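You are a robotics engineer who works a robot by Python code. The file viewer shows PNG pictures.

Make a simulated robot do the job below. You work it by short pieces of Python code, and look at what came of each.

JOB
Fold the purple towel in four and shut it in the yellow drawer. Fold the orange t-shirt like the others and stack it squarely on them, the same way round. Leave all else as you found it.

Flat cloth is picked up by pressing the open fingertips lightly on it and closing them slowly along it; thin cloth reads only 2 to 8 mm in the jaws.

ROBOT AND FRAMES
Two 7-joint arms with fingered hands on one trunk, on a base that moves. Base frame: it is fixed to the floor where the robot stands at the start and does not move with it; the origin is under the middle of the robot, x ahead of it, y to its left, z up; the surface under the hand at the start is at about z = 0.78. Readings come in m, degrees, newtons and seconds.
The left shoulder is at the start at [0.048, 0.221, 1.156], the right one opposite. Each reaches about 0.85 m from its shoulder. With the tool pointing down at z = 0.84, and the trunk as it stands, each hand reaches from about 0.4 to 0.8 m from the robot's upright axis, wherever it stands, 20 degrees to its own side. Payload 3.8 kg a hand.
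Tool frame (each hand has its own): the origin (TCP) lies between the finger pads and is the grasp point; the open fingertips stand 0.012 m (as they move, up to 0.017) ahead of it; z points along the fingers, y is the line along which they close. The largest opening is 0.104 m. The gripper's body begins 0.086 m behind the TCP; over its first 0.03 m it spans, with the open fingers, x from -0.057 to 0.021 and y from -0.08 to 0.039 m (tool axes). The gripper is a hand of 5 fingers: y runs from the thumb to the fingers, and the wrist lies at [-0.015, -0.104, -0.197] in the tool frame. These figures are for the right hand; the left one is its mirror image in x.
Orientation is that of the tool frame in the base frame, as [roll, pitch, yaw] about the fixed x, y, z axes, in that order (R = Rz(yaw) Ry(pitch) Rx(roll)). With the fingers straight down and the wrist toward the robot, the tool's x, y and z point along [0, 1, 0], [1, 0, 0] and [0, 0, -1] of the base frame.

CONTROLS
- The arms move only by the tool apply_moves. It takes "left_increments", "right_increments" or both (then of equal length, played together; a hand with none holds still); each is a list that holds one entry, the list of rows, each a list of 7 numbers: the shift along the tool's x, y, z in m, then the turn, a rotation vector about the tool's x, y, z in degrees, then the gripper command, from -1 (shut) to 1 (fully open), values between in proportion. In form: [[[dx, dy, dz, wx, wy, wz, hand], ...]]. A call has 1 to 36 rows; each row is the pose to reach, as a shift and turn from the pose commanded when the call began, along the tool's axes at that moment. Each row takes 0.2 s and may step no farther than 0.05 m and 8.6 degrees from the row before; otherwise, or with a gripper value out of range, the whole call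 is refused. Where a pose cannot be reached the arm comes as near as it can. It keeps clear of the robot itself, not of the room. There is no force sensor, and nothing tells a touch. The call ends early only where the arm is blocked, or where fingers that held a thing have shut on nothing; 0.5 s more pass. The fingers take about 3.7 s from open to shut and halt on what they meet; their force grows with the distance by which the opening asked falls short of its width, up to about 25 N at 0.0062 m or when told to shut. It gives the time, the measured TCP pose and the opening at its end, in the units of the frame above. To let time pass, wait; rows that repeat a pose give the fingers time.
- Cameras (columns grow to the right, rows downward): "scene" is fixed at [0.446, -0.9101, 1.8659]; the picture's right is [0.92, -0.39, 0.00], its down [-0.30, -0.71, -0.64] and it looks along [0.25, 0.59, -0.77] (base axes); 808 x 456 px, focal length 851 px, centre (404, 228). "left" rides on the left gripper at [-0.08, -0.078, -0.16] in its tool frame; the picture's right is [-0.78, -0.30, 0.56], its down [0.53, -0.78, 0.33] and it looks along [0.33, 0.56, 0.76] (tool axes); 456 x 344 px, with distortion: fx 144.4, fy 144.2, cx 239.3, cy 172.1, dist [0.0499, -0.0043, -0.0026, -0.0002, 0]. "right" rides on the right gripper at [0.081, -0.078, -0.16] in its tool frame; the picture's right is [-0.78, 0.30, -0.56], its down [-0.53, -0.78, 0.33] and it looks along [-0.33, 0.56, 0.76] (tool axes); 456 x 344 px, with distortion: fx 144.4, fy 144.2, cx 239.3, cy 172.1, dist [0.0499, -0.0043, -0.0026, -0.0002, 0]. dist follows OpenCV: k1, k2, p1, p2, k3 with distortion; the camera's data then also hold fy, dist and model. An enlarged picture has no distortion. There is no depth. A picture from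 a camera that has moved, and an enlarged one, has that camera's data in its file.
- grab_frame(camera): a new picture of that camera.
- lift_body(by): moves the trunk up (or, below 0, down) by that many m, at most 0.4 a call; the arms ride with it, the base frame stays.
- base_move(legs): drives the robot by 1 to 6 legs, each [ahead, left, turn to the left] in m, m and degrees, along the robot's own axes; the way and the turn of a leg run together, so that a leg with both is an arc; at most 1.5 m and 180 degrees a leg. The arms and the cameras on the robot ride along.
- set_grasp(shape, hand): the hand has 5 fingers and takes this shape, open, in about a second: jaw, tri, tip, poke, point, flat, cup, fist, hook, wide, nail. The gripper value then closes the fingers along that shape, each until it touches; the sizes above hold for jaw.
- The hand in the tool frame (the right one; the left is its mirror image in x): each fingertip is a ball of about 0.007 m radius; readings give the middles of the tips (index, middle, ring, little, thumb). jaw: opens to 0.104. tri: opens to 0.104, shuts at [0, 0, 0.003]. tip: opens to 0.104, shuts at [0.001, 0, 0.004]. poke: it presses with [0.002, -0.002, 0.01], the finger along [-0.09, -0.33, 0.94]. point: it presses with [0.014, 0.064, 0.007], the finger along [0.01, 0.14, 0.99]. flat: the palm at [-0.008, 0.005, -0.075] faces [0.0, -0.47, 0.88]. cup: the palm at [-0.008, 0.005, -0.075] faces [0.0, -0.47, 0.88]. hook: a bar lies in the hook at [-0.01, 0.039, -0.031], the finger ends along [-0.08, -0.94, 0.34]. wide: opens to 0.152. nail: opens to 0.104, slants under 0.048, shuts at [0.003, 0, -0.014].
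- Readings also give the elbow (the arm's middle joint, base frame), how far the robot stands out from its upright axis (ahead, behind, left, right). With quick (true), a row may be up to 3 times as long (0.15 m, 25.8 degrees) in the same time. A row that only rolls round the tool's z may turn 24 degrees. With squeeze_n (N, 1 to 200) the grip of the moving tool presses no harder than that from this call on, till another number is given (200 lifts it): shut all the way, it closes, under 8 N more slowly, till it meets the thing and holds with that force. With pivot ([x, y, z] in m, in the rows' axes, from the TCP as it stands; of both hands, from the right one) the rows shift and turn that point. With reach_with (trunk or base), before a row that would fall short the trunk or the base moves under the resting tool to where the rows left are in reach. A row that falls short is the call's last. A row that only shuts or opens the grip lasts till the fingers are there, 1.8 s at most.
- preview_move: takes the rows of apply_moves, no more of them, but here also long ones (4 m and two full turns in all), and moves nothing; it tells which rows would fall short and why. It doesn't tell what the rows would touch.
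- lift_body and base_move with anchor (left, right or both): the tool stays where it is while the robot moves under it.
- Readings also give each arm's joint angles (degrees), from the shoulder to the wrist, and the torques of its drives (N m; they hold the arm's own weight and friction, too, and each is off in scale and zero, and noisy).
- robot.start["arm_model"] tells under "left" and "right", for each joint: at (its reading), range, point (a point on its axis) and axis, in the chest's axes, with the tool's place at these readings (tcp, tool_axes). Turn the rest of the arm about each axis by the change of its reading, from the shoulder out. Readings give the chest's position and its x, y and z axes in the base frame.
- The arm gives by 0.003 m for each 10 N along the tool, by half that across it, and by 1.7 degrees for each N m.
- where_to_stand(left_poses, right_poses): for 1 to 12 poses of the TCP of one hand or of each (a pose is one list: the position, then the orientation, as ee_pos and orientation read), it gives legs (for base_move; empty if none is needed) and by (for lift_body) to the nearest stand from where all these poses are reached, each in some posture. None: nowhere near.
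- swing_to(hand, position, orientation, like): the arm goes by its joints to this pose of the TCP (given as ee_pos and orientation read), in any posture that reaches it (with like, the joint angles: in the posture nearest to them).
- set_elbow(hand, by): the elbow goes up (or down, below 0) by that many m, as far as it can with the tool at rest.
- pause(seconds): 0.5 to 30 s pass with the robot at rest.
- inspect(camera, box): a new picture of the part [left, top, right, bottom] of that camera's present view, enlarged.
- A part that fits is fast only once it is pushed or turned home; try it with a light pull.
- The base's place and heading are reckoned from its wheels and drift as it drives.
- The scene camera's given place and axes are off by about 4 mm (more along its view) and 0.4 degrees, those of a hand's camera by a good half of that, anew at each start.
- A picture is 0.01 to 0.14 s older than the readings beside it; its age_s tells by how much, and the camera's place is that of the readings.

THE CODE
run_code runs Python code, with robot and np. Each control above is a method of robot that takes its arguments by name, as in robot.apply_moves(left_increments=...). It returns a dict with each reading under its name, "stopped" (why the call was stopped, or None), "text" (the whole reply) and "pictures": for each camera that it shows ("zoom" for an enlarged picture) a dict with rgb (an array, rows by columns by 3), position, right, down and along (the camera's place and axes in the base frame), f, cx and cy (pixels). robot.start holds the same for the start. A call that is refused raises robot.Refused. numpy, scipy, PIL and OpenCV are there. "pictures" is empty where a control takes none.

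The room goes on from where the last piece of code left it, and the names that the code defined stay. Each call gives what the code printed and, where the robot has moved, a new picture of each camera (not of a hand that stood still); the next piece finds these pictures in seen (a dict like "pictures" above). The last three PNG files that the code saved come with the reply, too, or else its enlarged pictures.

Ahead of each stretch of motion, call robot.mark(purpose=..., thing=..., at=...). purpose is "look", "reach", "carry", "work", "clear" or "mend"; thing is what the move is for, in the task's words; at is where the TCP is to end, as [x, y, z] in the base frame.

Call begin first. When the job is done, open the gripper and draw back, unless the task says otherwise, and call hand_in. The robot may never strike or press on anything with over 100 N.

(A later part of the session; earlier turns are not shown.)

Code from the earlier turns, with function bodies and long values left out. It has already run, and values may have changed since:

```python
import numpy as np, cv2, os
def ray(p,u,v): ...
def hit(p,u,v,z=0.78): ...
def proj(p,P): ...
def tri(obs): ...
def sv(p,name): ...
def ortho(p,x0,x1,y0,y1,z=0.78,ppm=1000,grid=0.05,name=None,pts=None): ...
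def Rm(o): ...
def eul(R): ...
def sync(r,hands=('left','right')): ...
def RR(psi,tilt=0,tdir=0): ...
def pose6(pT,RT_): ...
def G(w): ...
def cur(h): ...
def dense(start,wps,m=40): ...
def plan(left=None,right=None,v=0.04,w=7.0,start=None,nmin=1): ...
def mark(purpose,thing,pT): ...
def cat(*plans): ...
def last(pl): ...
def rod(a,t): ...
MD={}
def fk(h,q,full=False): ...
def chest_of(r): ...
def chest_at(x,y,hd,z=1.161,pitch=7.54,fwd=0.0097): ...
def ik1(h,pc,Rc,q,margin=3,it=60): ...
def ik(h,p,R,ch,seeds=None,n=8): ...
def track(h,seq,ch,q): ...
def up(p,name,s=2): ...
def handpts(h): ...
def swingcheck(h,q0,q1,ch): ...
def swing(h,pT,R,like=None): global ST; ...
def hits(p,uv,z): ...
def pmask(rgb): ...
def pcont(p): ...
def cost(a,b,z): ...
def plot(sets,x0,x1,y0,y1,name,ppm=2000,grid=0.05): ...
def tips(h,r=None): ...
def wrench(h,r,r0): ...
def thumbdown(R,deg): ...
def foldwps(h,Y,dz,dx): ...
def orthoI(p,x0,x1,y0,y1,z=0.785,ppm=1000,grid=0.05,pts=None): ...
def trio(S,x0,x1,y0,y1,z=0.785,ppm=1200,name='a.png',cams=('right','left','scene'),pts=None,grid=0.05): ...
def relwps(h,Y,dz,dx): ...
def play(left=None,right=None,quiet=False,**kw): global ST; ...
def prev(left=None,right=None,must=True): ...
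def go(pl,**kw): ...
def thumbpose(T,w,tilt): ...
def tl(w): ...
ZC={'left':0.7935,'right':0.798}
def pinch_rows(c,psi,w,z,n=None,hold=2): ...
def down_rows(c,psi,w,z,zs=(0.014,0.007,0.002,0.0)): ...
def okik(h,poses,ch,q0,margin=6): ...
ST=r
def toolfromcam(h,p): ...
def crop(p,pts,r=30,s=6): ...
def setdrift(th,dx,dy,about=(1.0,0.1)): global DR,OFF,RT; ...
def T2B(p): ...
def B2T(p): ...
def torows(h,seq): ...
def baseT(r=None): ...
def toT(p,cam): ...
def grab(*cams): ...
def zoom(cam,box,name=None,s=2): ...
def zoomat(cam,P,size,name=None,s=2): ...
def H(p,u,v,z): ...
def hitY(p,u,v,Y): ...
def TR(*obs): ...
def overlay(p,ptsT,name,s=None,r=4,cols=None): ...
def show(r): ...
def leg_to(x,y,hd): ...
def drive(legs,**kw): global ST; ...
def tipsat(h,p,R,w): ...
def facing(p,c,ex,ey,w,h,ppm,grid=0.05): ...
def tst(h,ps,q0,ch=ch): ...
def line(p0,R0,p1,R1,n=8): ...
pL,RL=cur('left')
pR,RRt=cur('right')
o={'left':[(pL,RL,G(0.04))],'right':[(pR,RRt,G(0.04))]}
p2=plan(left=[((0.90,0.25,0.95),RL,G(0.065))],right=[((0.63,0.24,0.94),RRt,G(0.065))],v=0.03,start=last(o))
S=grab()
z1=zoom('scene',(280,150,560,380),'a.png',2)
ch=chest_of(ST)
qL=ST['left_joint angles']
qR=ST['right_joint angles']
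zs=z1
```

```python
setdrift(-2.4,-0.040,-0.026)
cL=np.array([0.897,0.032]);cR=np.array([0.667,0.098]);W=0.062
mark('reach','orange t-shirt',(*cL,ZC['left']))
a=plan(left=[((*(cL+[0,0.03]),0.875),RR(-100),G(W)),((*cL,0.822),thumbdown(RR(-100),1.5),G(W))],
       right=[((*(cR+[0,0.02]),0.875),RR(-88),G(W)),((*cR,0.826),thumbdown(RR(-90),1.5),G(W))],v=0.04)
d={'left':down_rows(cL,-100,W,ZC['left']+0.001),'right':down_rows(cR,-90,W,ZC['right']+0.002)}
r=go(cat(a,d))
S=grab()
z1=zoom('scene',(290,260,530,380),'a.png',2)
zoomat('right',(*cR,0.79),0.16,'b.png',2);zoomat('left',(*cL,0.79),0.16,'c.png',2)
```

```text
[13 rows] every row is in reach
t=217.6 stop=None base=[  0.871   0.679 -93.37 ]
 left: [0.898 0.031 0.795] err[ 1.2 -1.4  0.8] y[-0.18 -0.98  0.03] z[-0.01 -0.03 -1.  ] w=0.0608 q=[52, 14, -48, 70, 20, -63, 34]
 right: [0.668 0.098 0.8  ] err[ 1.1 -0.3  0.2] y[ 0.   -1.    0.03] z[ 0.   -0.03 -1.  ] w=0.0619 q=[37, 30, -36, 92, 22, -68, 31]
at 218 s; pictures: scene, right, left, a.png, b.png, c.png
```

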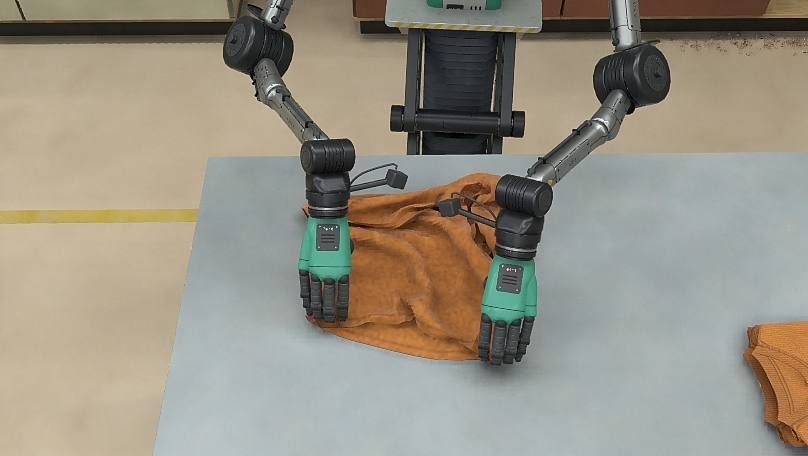

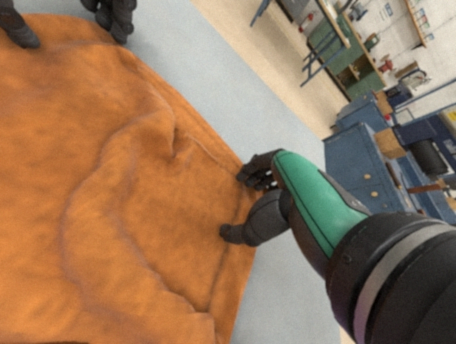

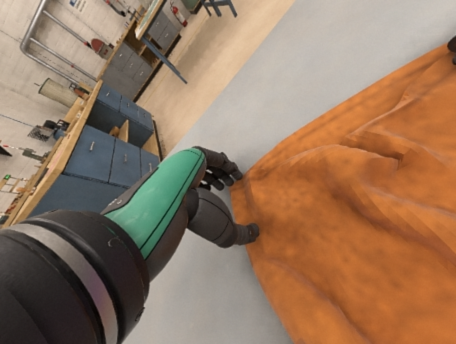

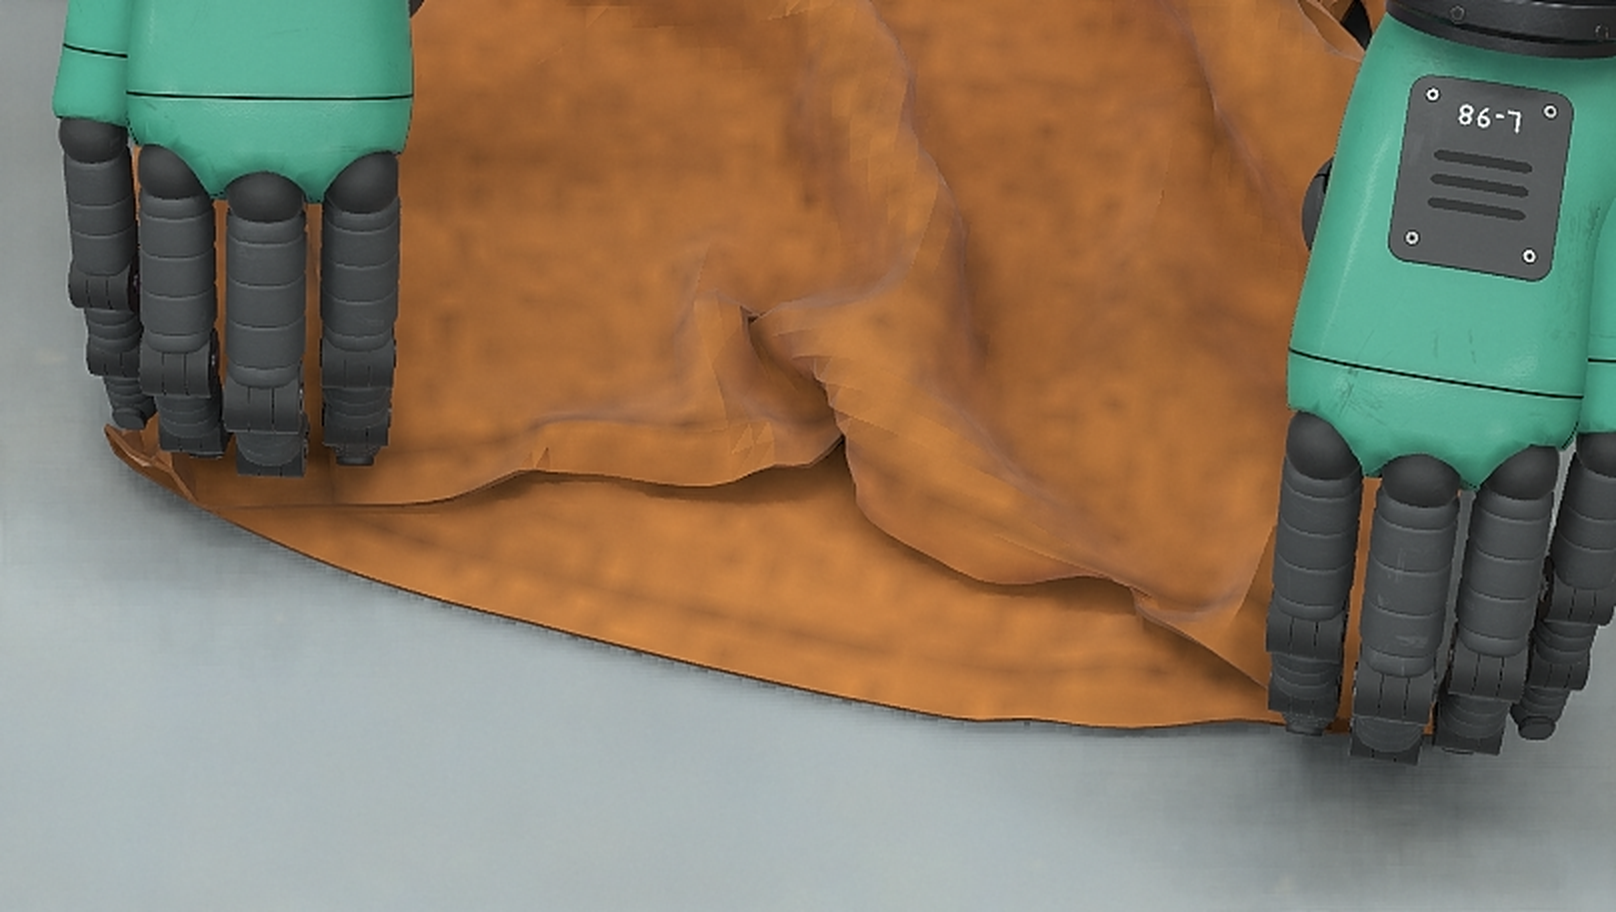

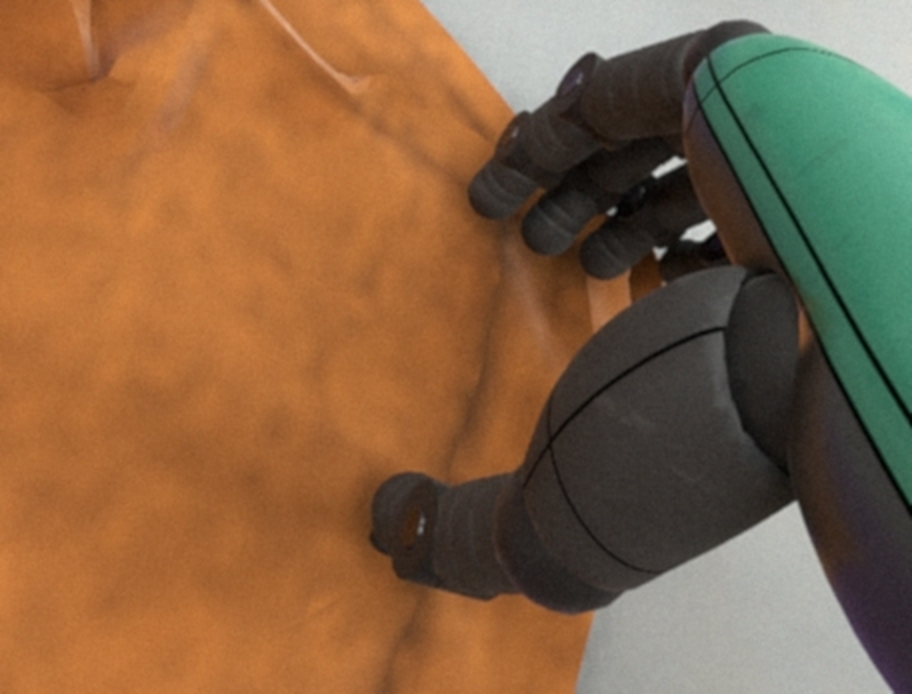

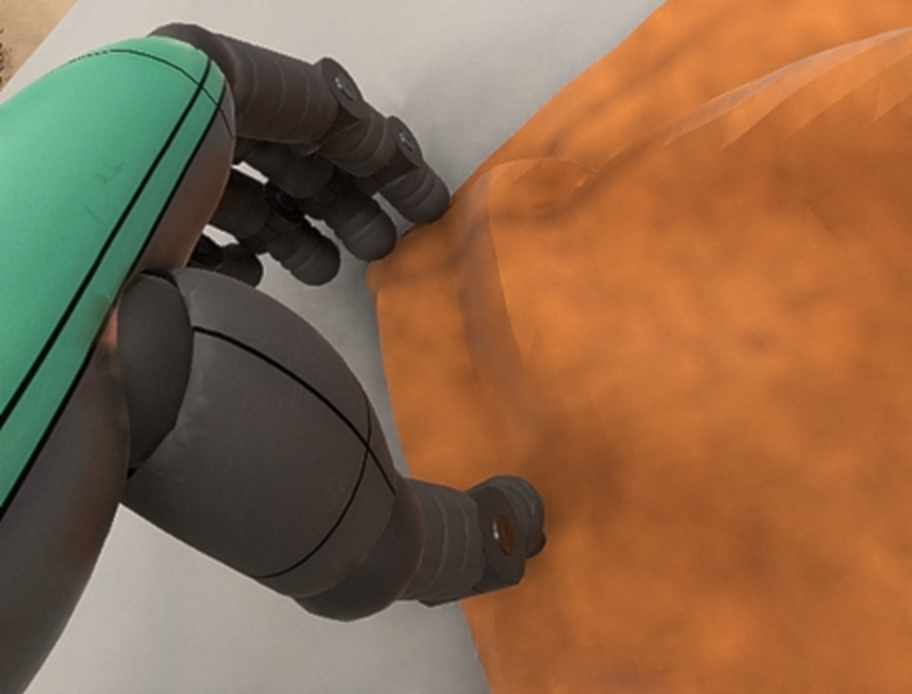

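```python
mark('work','orange t-shirt',(0.619,0.104,0.798))
cL2=cL+[0,0.003]
Lr=pinch_rows(cL2,-100,W,0.793,hold=1)
Rp=[(np.r_[cR,0.798],thumbdown(RR(-90),1.5),G(W))]*len(Lr)
cR2=np.array([0.619,0.104])
Rs=[(np.r_[cR+(cR2-cR)*u,0.798],thumbdown(RR(-90),1.5),G(W)) for u in np.linspace(0,1,7)[1:]]
r=go({'left':Lr,'right':Rp+Rs})
z1=zoom('scene',(280,260,530,385),'a.png',2)
zoomat('right',(0.65,0.1,0.79),0.2,'b.png',2);zoomat('left',(*cL,0.79),0.16,'c.png',2)
```

```text
[20 rows] every row is in reach
t=222.0 stop=None base=[  0.871   0.679 -93.37 ]
 left: [0.897 0.034 0.794] err[ 0.4 -1.2  1.1] y[-0.18 -0.98  0.06] z[-0.01 -0.05 -1.  ] w=0.008 q=[51, 15, -48, 73, 18, -62, 35]
 right: [0.621 0.104 0.8  ] err[1.6 0.1 1.9] y[ 0.   -1.    0.03] z[ 0.   -0.03 -1.  ] w=0.0623 q=[35, 35, -32, 93, 27, -65, 27]
at 223 s; pictures: scene, right, left, a.png, b.png, c.png
```

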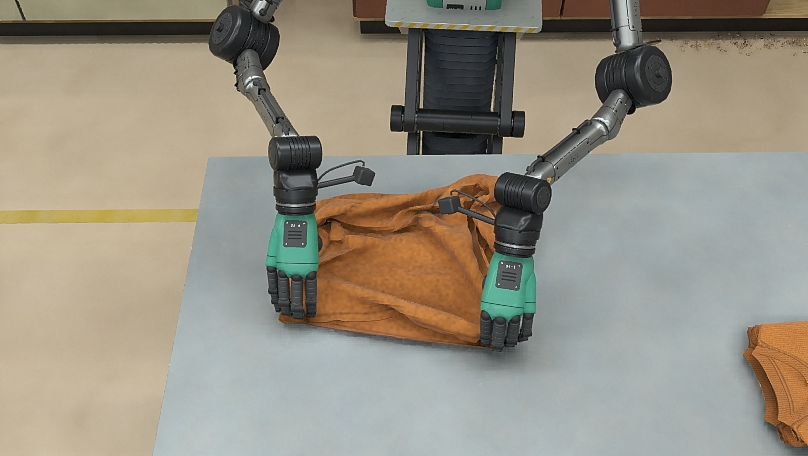

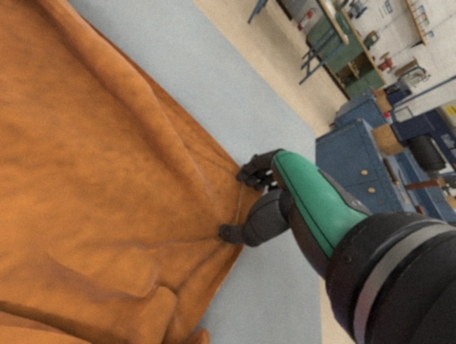

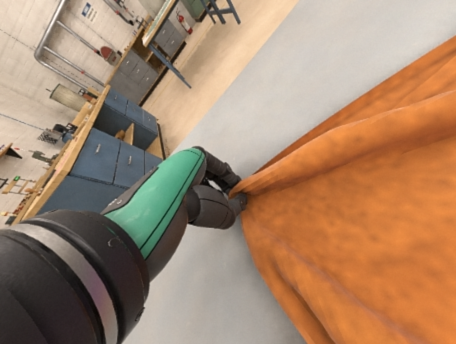

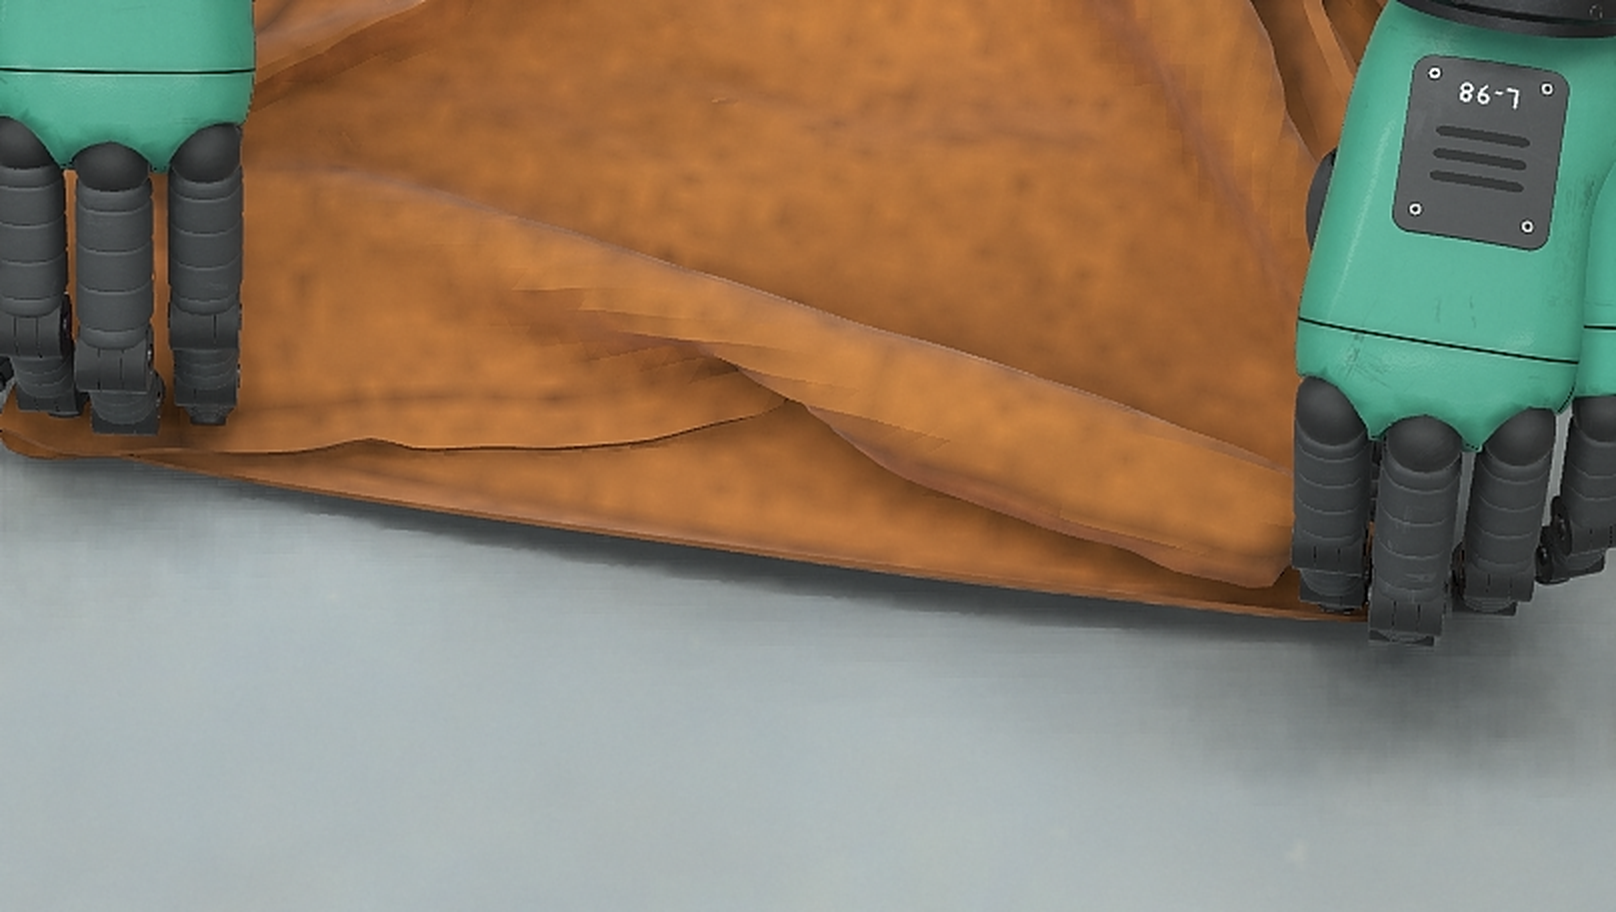

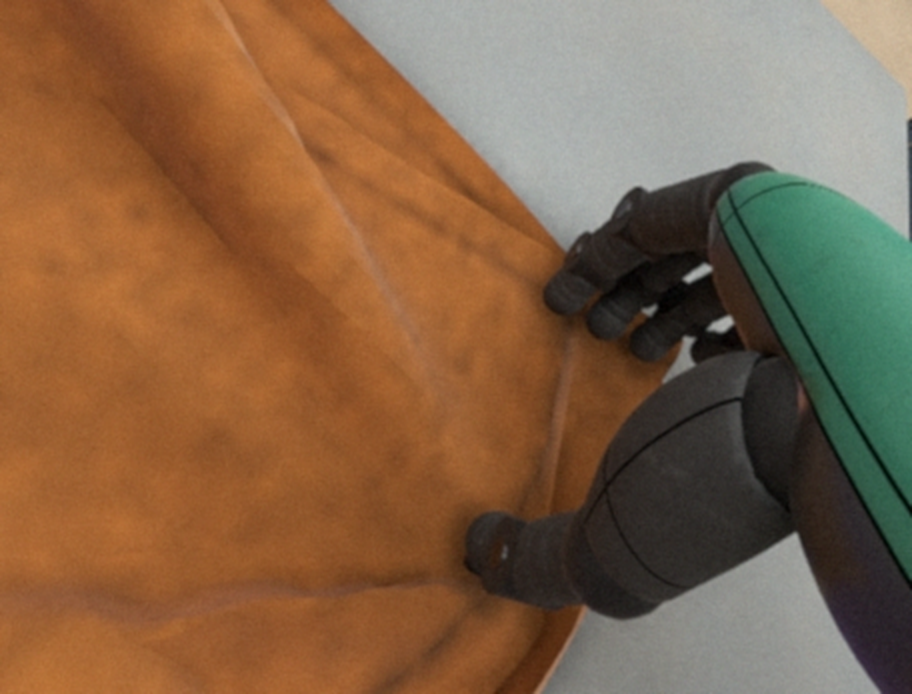

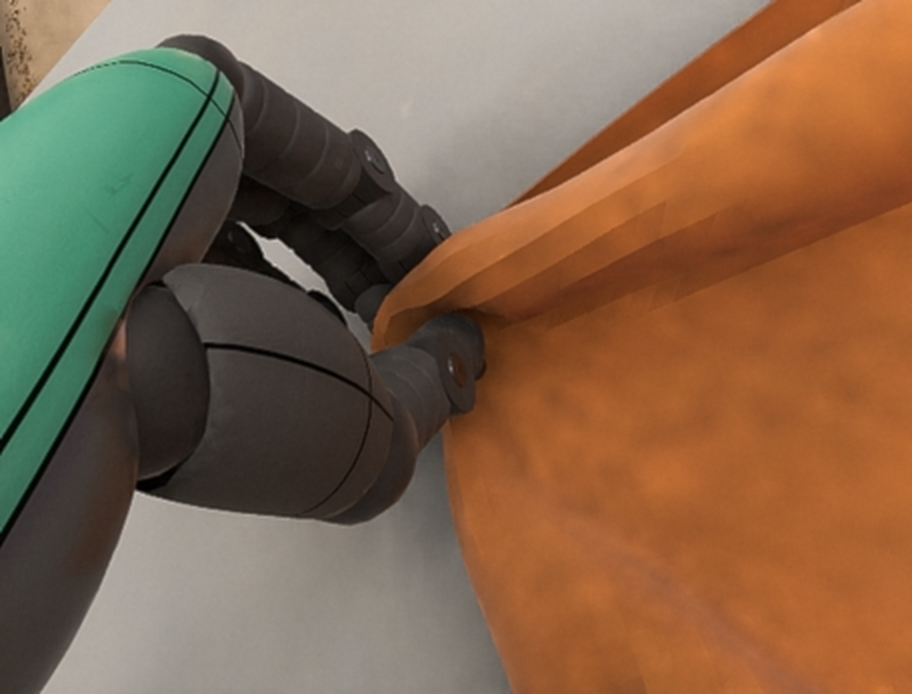

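```python
mark('reach','orange t-shirt',(0.621,0.104,0.798))
cR3=np.array([0.621,0.104])
r=play(right=pinch_rows(cR3,-90,W,0.7975,hold=1))
assert r['right_gripper_width']>0.002
mark('carry','orange t-shirt',(0.898,0.31,1.29))
pl=plan(left=[((0.898,0.06,0.85),RR(-98),-1),((0.898,0.20,1.08),RR(-97),-1),((0.898,0.31,1.29),RR(-98),-1)],
        right=[((0.620,0.115,0.85),RR(-90),-1),((0.616,0.215,1.08),RR(-86),-1),((0.615,0.31,1.29),RR(-82),-1)],v=0.035)
r=go(pl)
S=grab();up(S['scene'],'a.png',2)
```

```text
t=226.0 stop=None base=[  0.871   0.679 -93.37 ]
 left: [0.897 0.034 0.794] err[ 0.4 -1.1  1.1] y[-0.18 -0.98  0.06] z[-0.01 -0.05 -1.  ] w=0.008 q=[51, 15, -48, 73, 18, -62, 35]
 right: [0.621 0.104 0.799] err[-0.   0.2  1.4] y[ 0.   -1.    0.06] z[ 0.   -0.06 -1.  ] w=0.0103 q=[34, 35, -32, 94, 25, -63, 28]
[19 rows] every row is in reach
t=230.4 stop=None base=[  0.872   0.679 -93.37 ]
 left: [0.9   0.31  1.289] err[ 1.5 -0.1 -0.6] y[-0.14 -0.99  0.  ] z[-0. -0. -1.] w=0.008 q=[125, 31, -60, 108, 91, -114, 72]
 right: [0.617 0.31  1.29 ] err[2.  0.1 0.5] y[ 0.14 -0.99  0.  ] z[ 0. -0. -1.] w=0.0053 q=[119, 62, -54, 111, 97, -109, 40]
at 231 s; pictures: scene, right, left, a.png
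```

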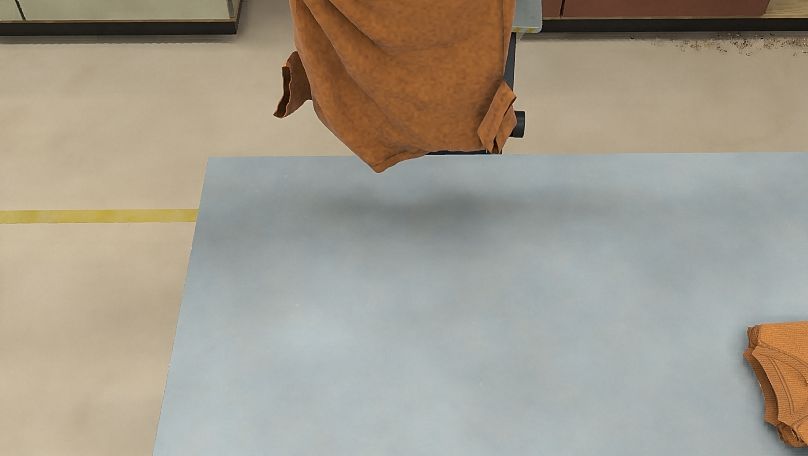

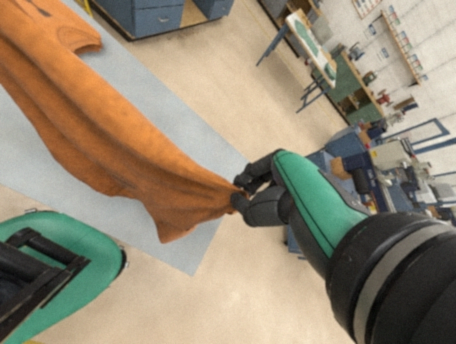

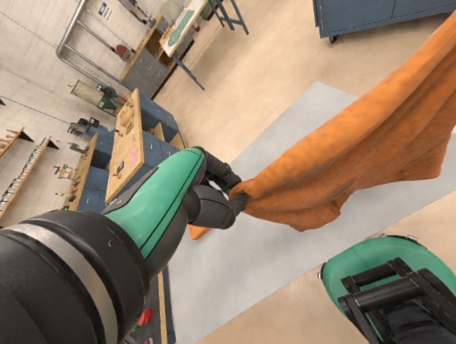

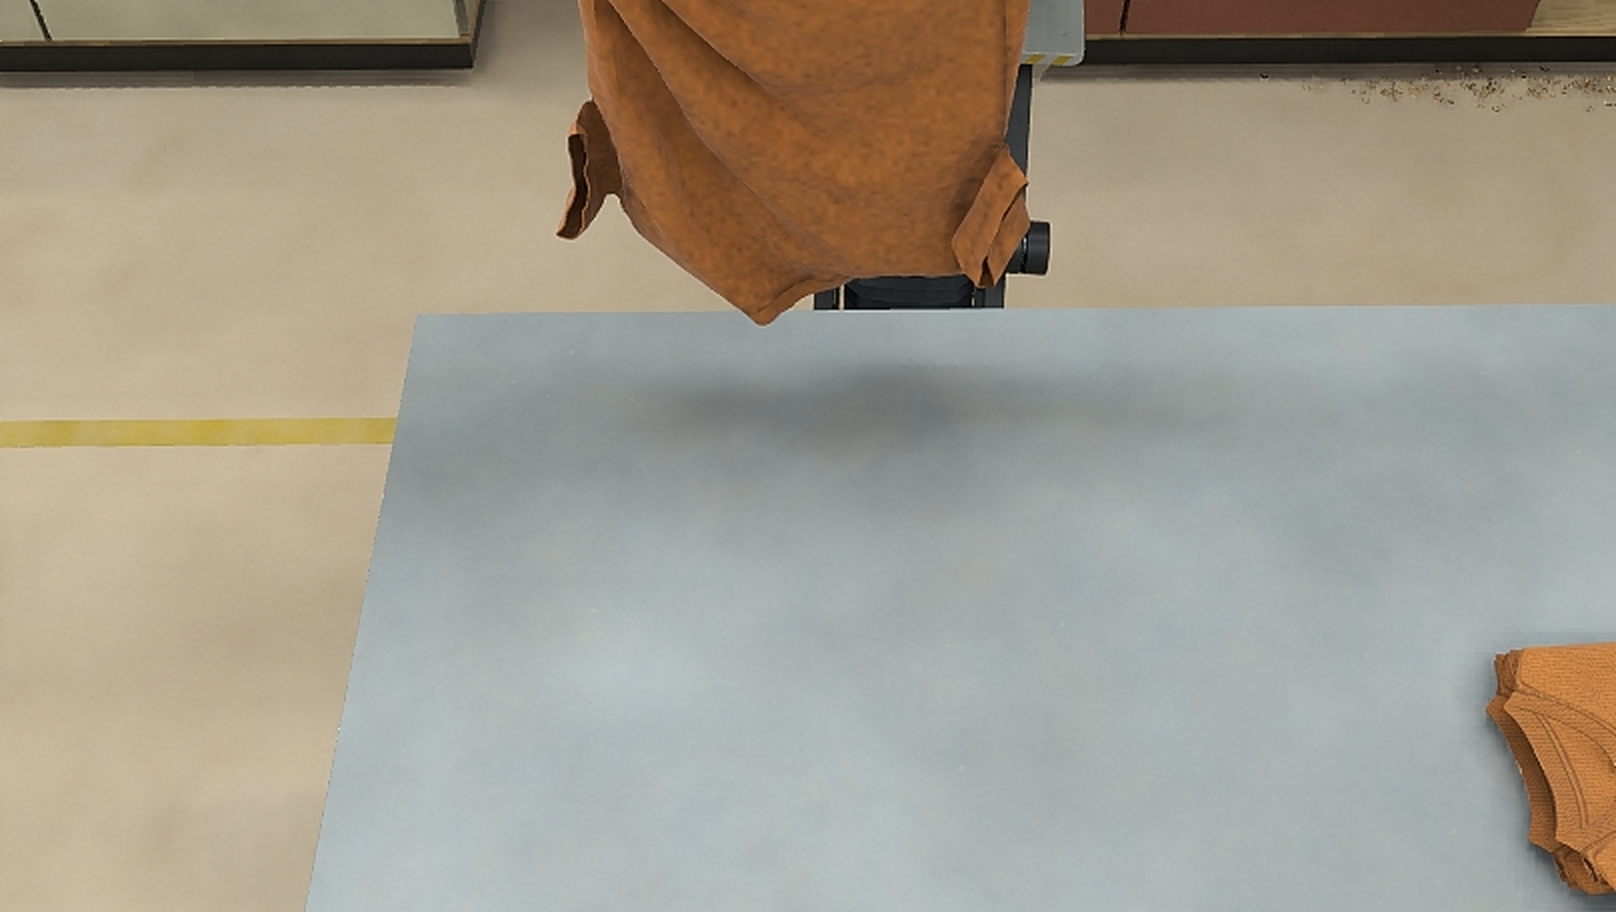

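```python
z1=zoom('scene',(240,0,560,180),'a.png',2)
z2=zoom('right',(0,0,260,260),'b.png',2)
z3=zoom('left',(180,10,456,260),'c.png',2)
print(wrench('left',ST,ST))
for u,v in[(762,323),(850,278),(985,288),(1005,145),(635,230),(570,238),(590,102)]: print(hitY(dict(S['scene'],s=2),u,v,0.30))
```

```text
[0. 0. 0.]
[0.73  0.3   0.892]
[0.799 0.3   0.942]
[0.905 0.3   0.931]
[0.908 0.3   1.074]
[0.636 0.3   0.992]
[0.586 0.3   0.984]
[0.613 0.3   1.113]
at 234 s; pictures: a.png, b.png, c.png
```

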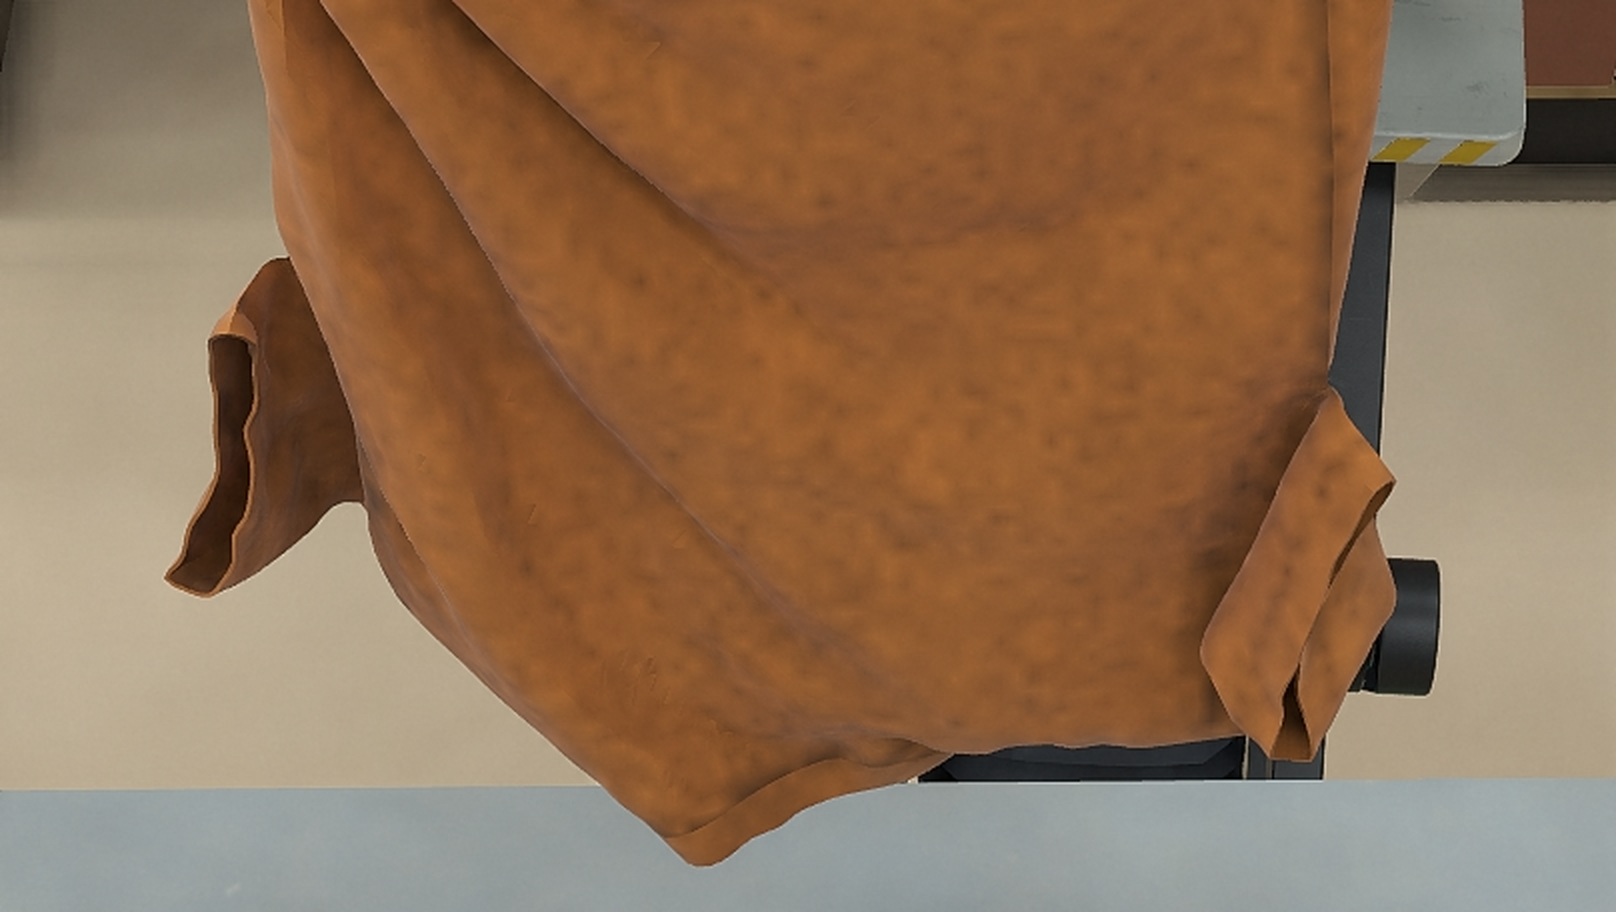

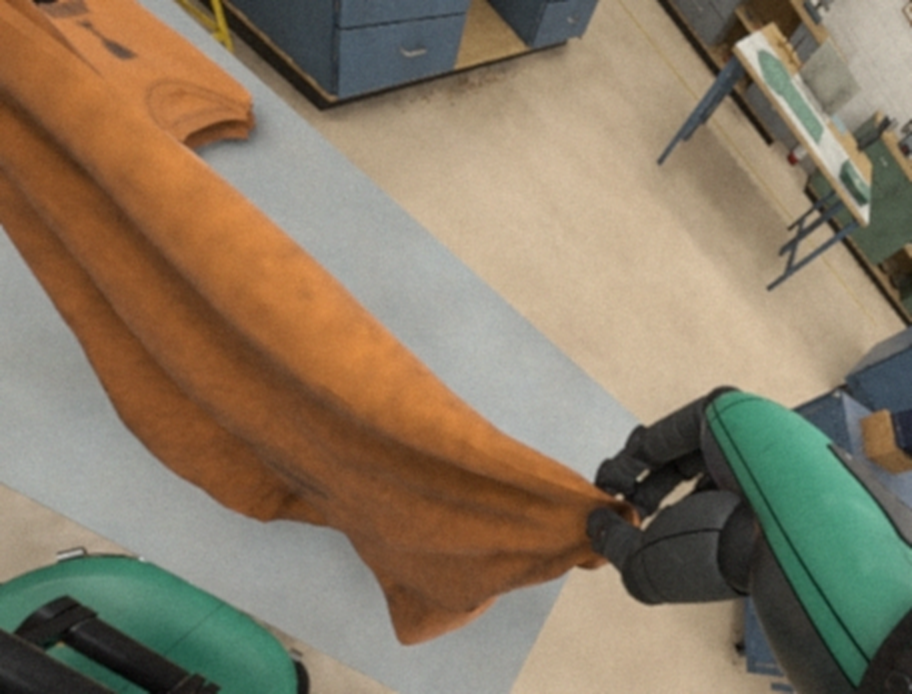

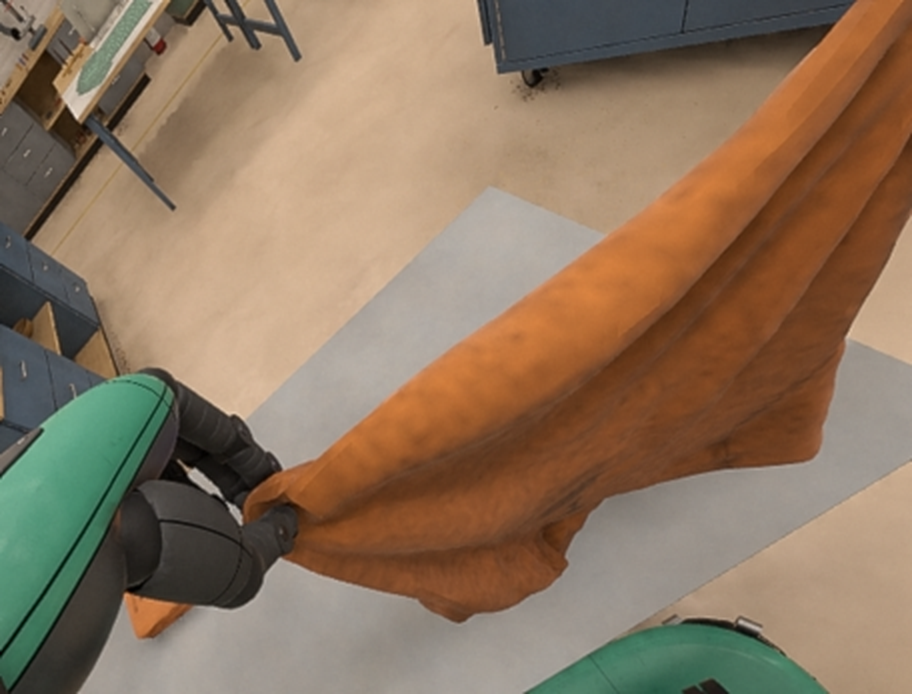

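```python
mark('carry','orange t-shirt',(0.90,-0.09,0.815))
p1=plan(left=[((0.902,0.335,1.205),RR(-98),-1)],right=[((0.610,0.335,1.205),RR(-82),-1)],v=0.03)
p2=plan(left=[((0.902,0.10,0.995),RR(-97),-1),((0.902,-0.09,0.818),RR(-95,13,-90),-1)],right=[((0.610,0.10,0.995),RR(-86),-1),((0.610,-0.09,0.82),RR(-90,13,-92),-1)],v=0.03,start=last(p1))
r=go(cat(p1,p2))
S=grab();z1=zoom('scene',(230,150,600,456),'a.png',2)
trio(S,0.42,1.10,-0.16,0.42,z=0.79,ppm=900,name='b.png')
```

```text
[26 rows] every row is in reach
t=239.9 stop=None base=[  0.871   0.679 -93.37 ]
 left: [ 0.903 -0.09   0.818] err[ 1.1 -0.5 -0.2] y[-0.09 -0.97  0.22] z[-0.01 -0.22 -0.98] w=0.008 q=[81, 1, -95, 25, 51, -31, 48]
 right: [ 0.611 -0.09   0.82 ] err[ 0.7  0.2 -0.4] y[ 0.   -0.98  0.22] z[-0.01 -0.22 -0.98] w=0.0049 q=[77, 13, -74, 22, 62, -27, 12]
at 240 s; pictures: scene, right, left, a.png, b.png
```

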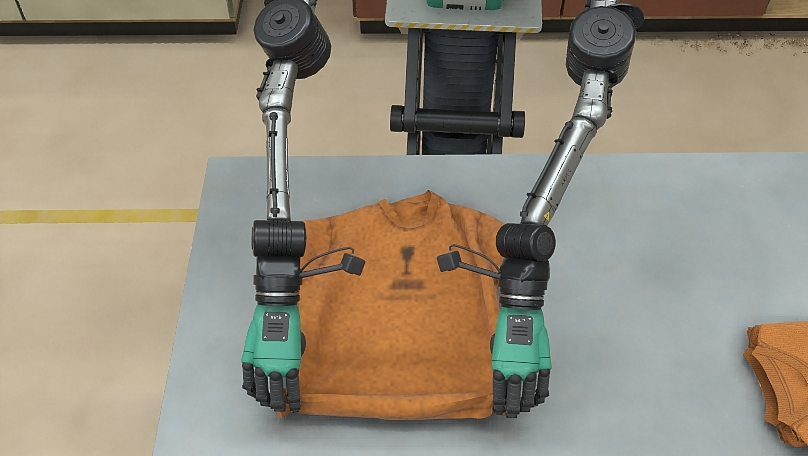

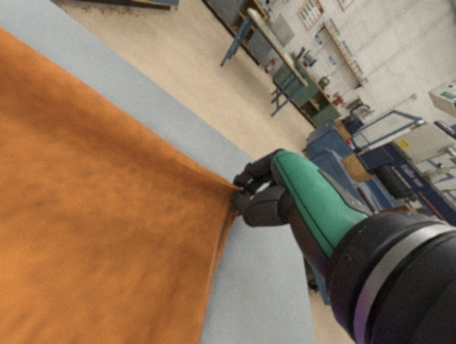

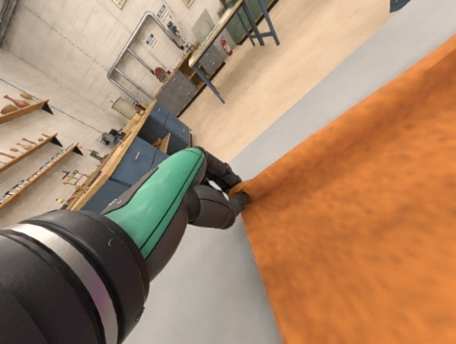

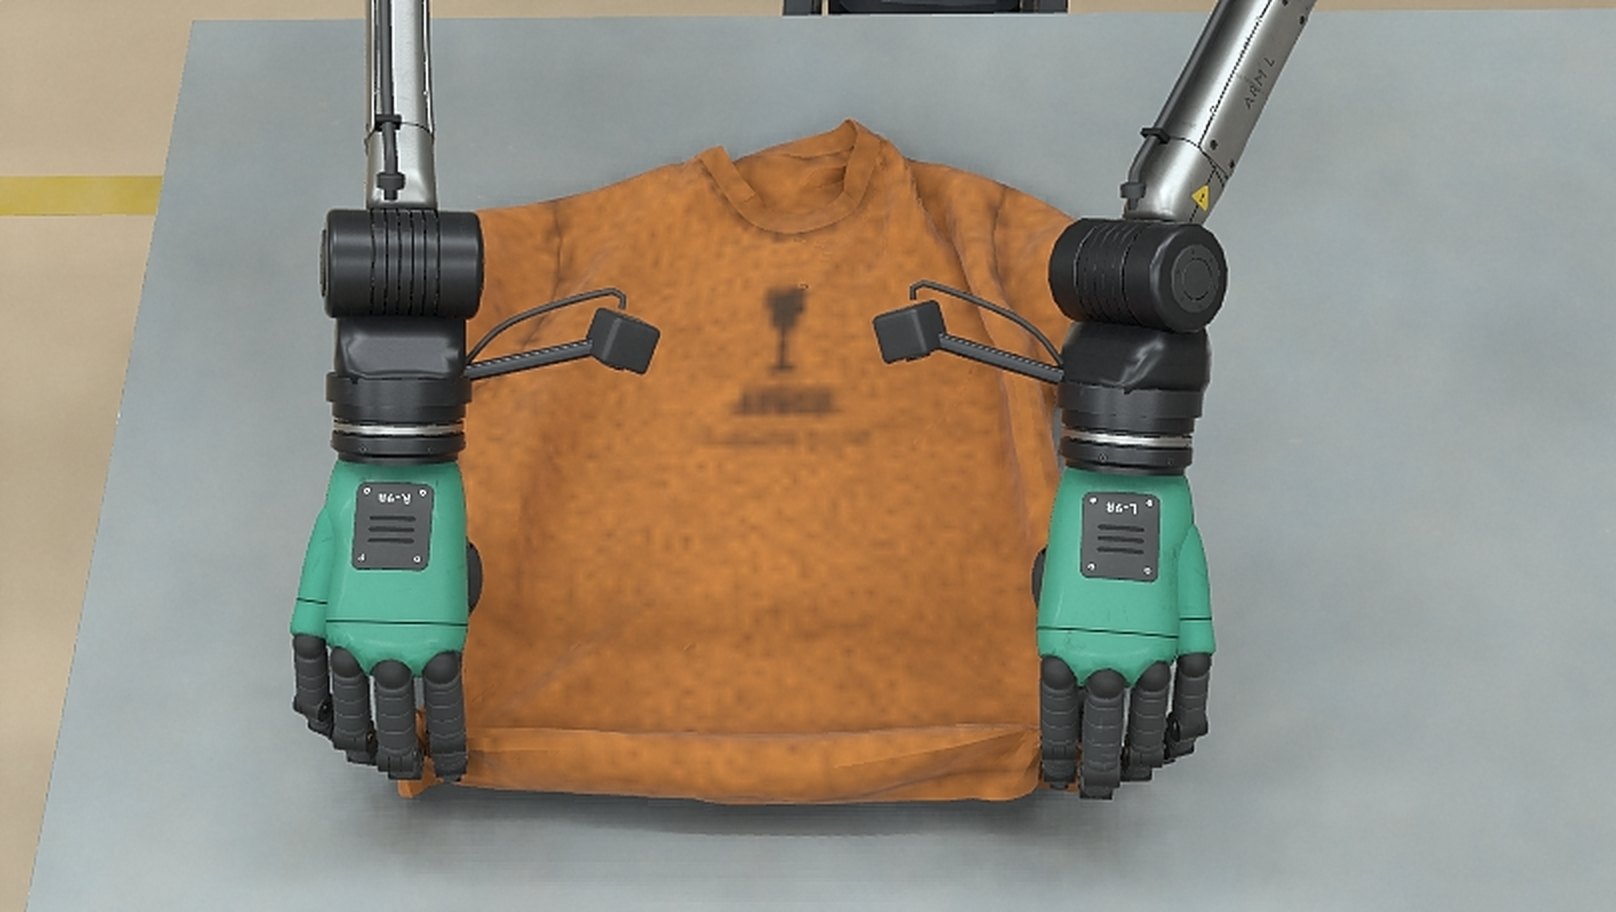

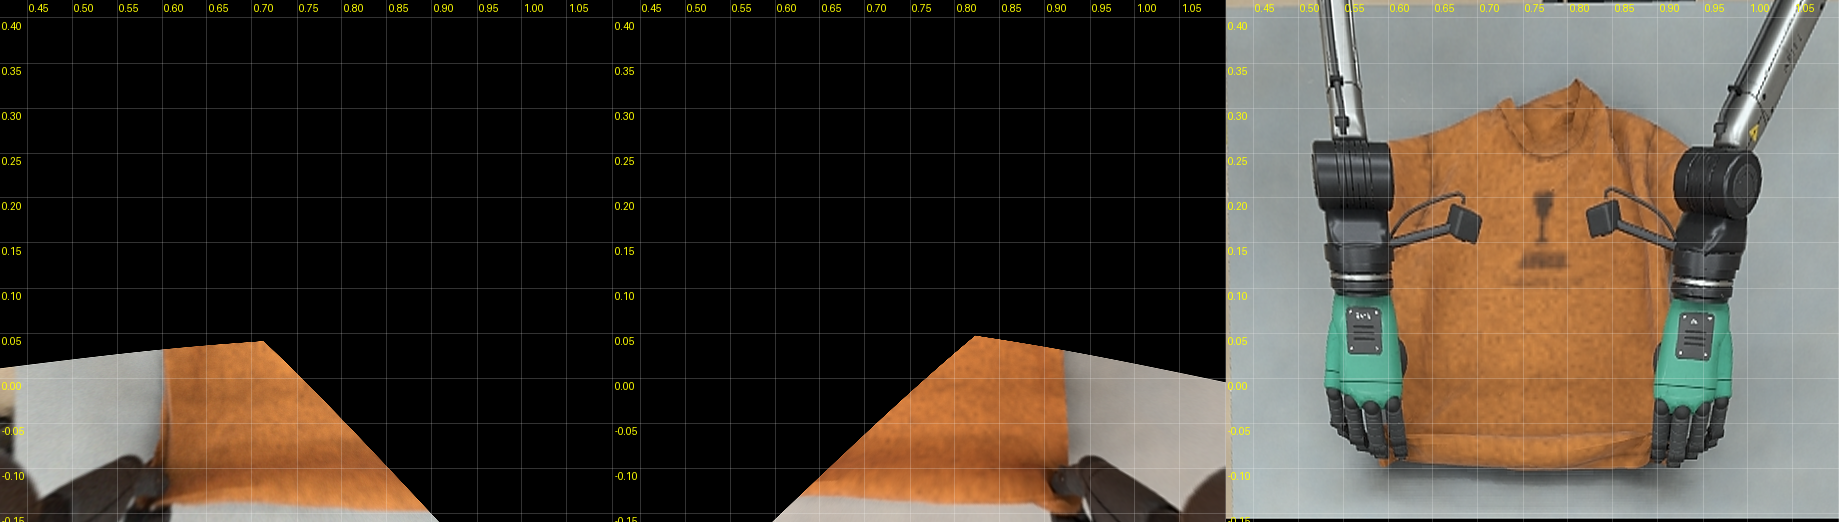

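```python
z1=zoom('scene',(240,350,560,450),'a.png',2)
z2=zoom('right',(130,90,300,260),'b.png',2)
z3=zoom('left',(170,100,340,260),'c.png',2)
```

```text
at 244 s; pictures: a.png, b.png, c.png
```

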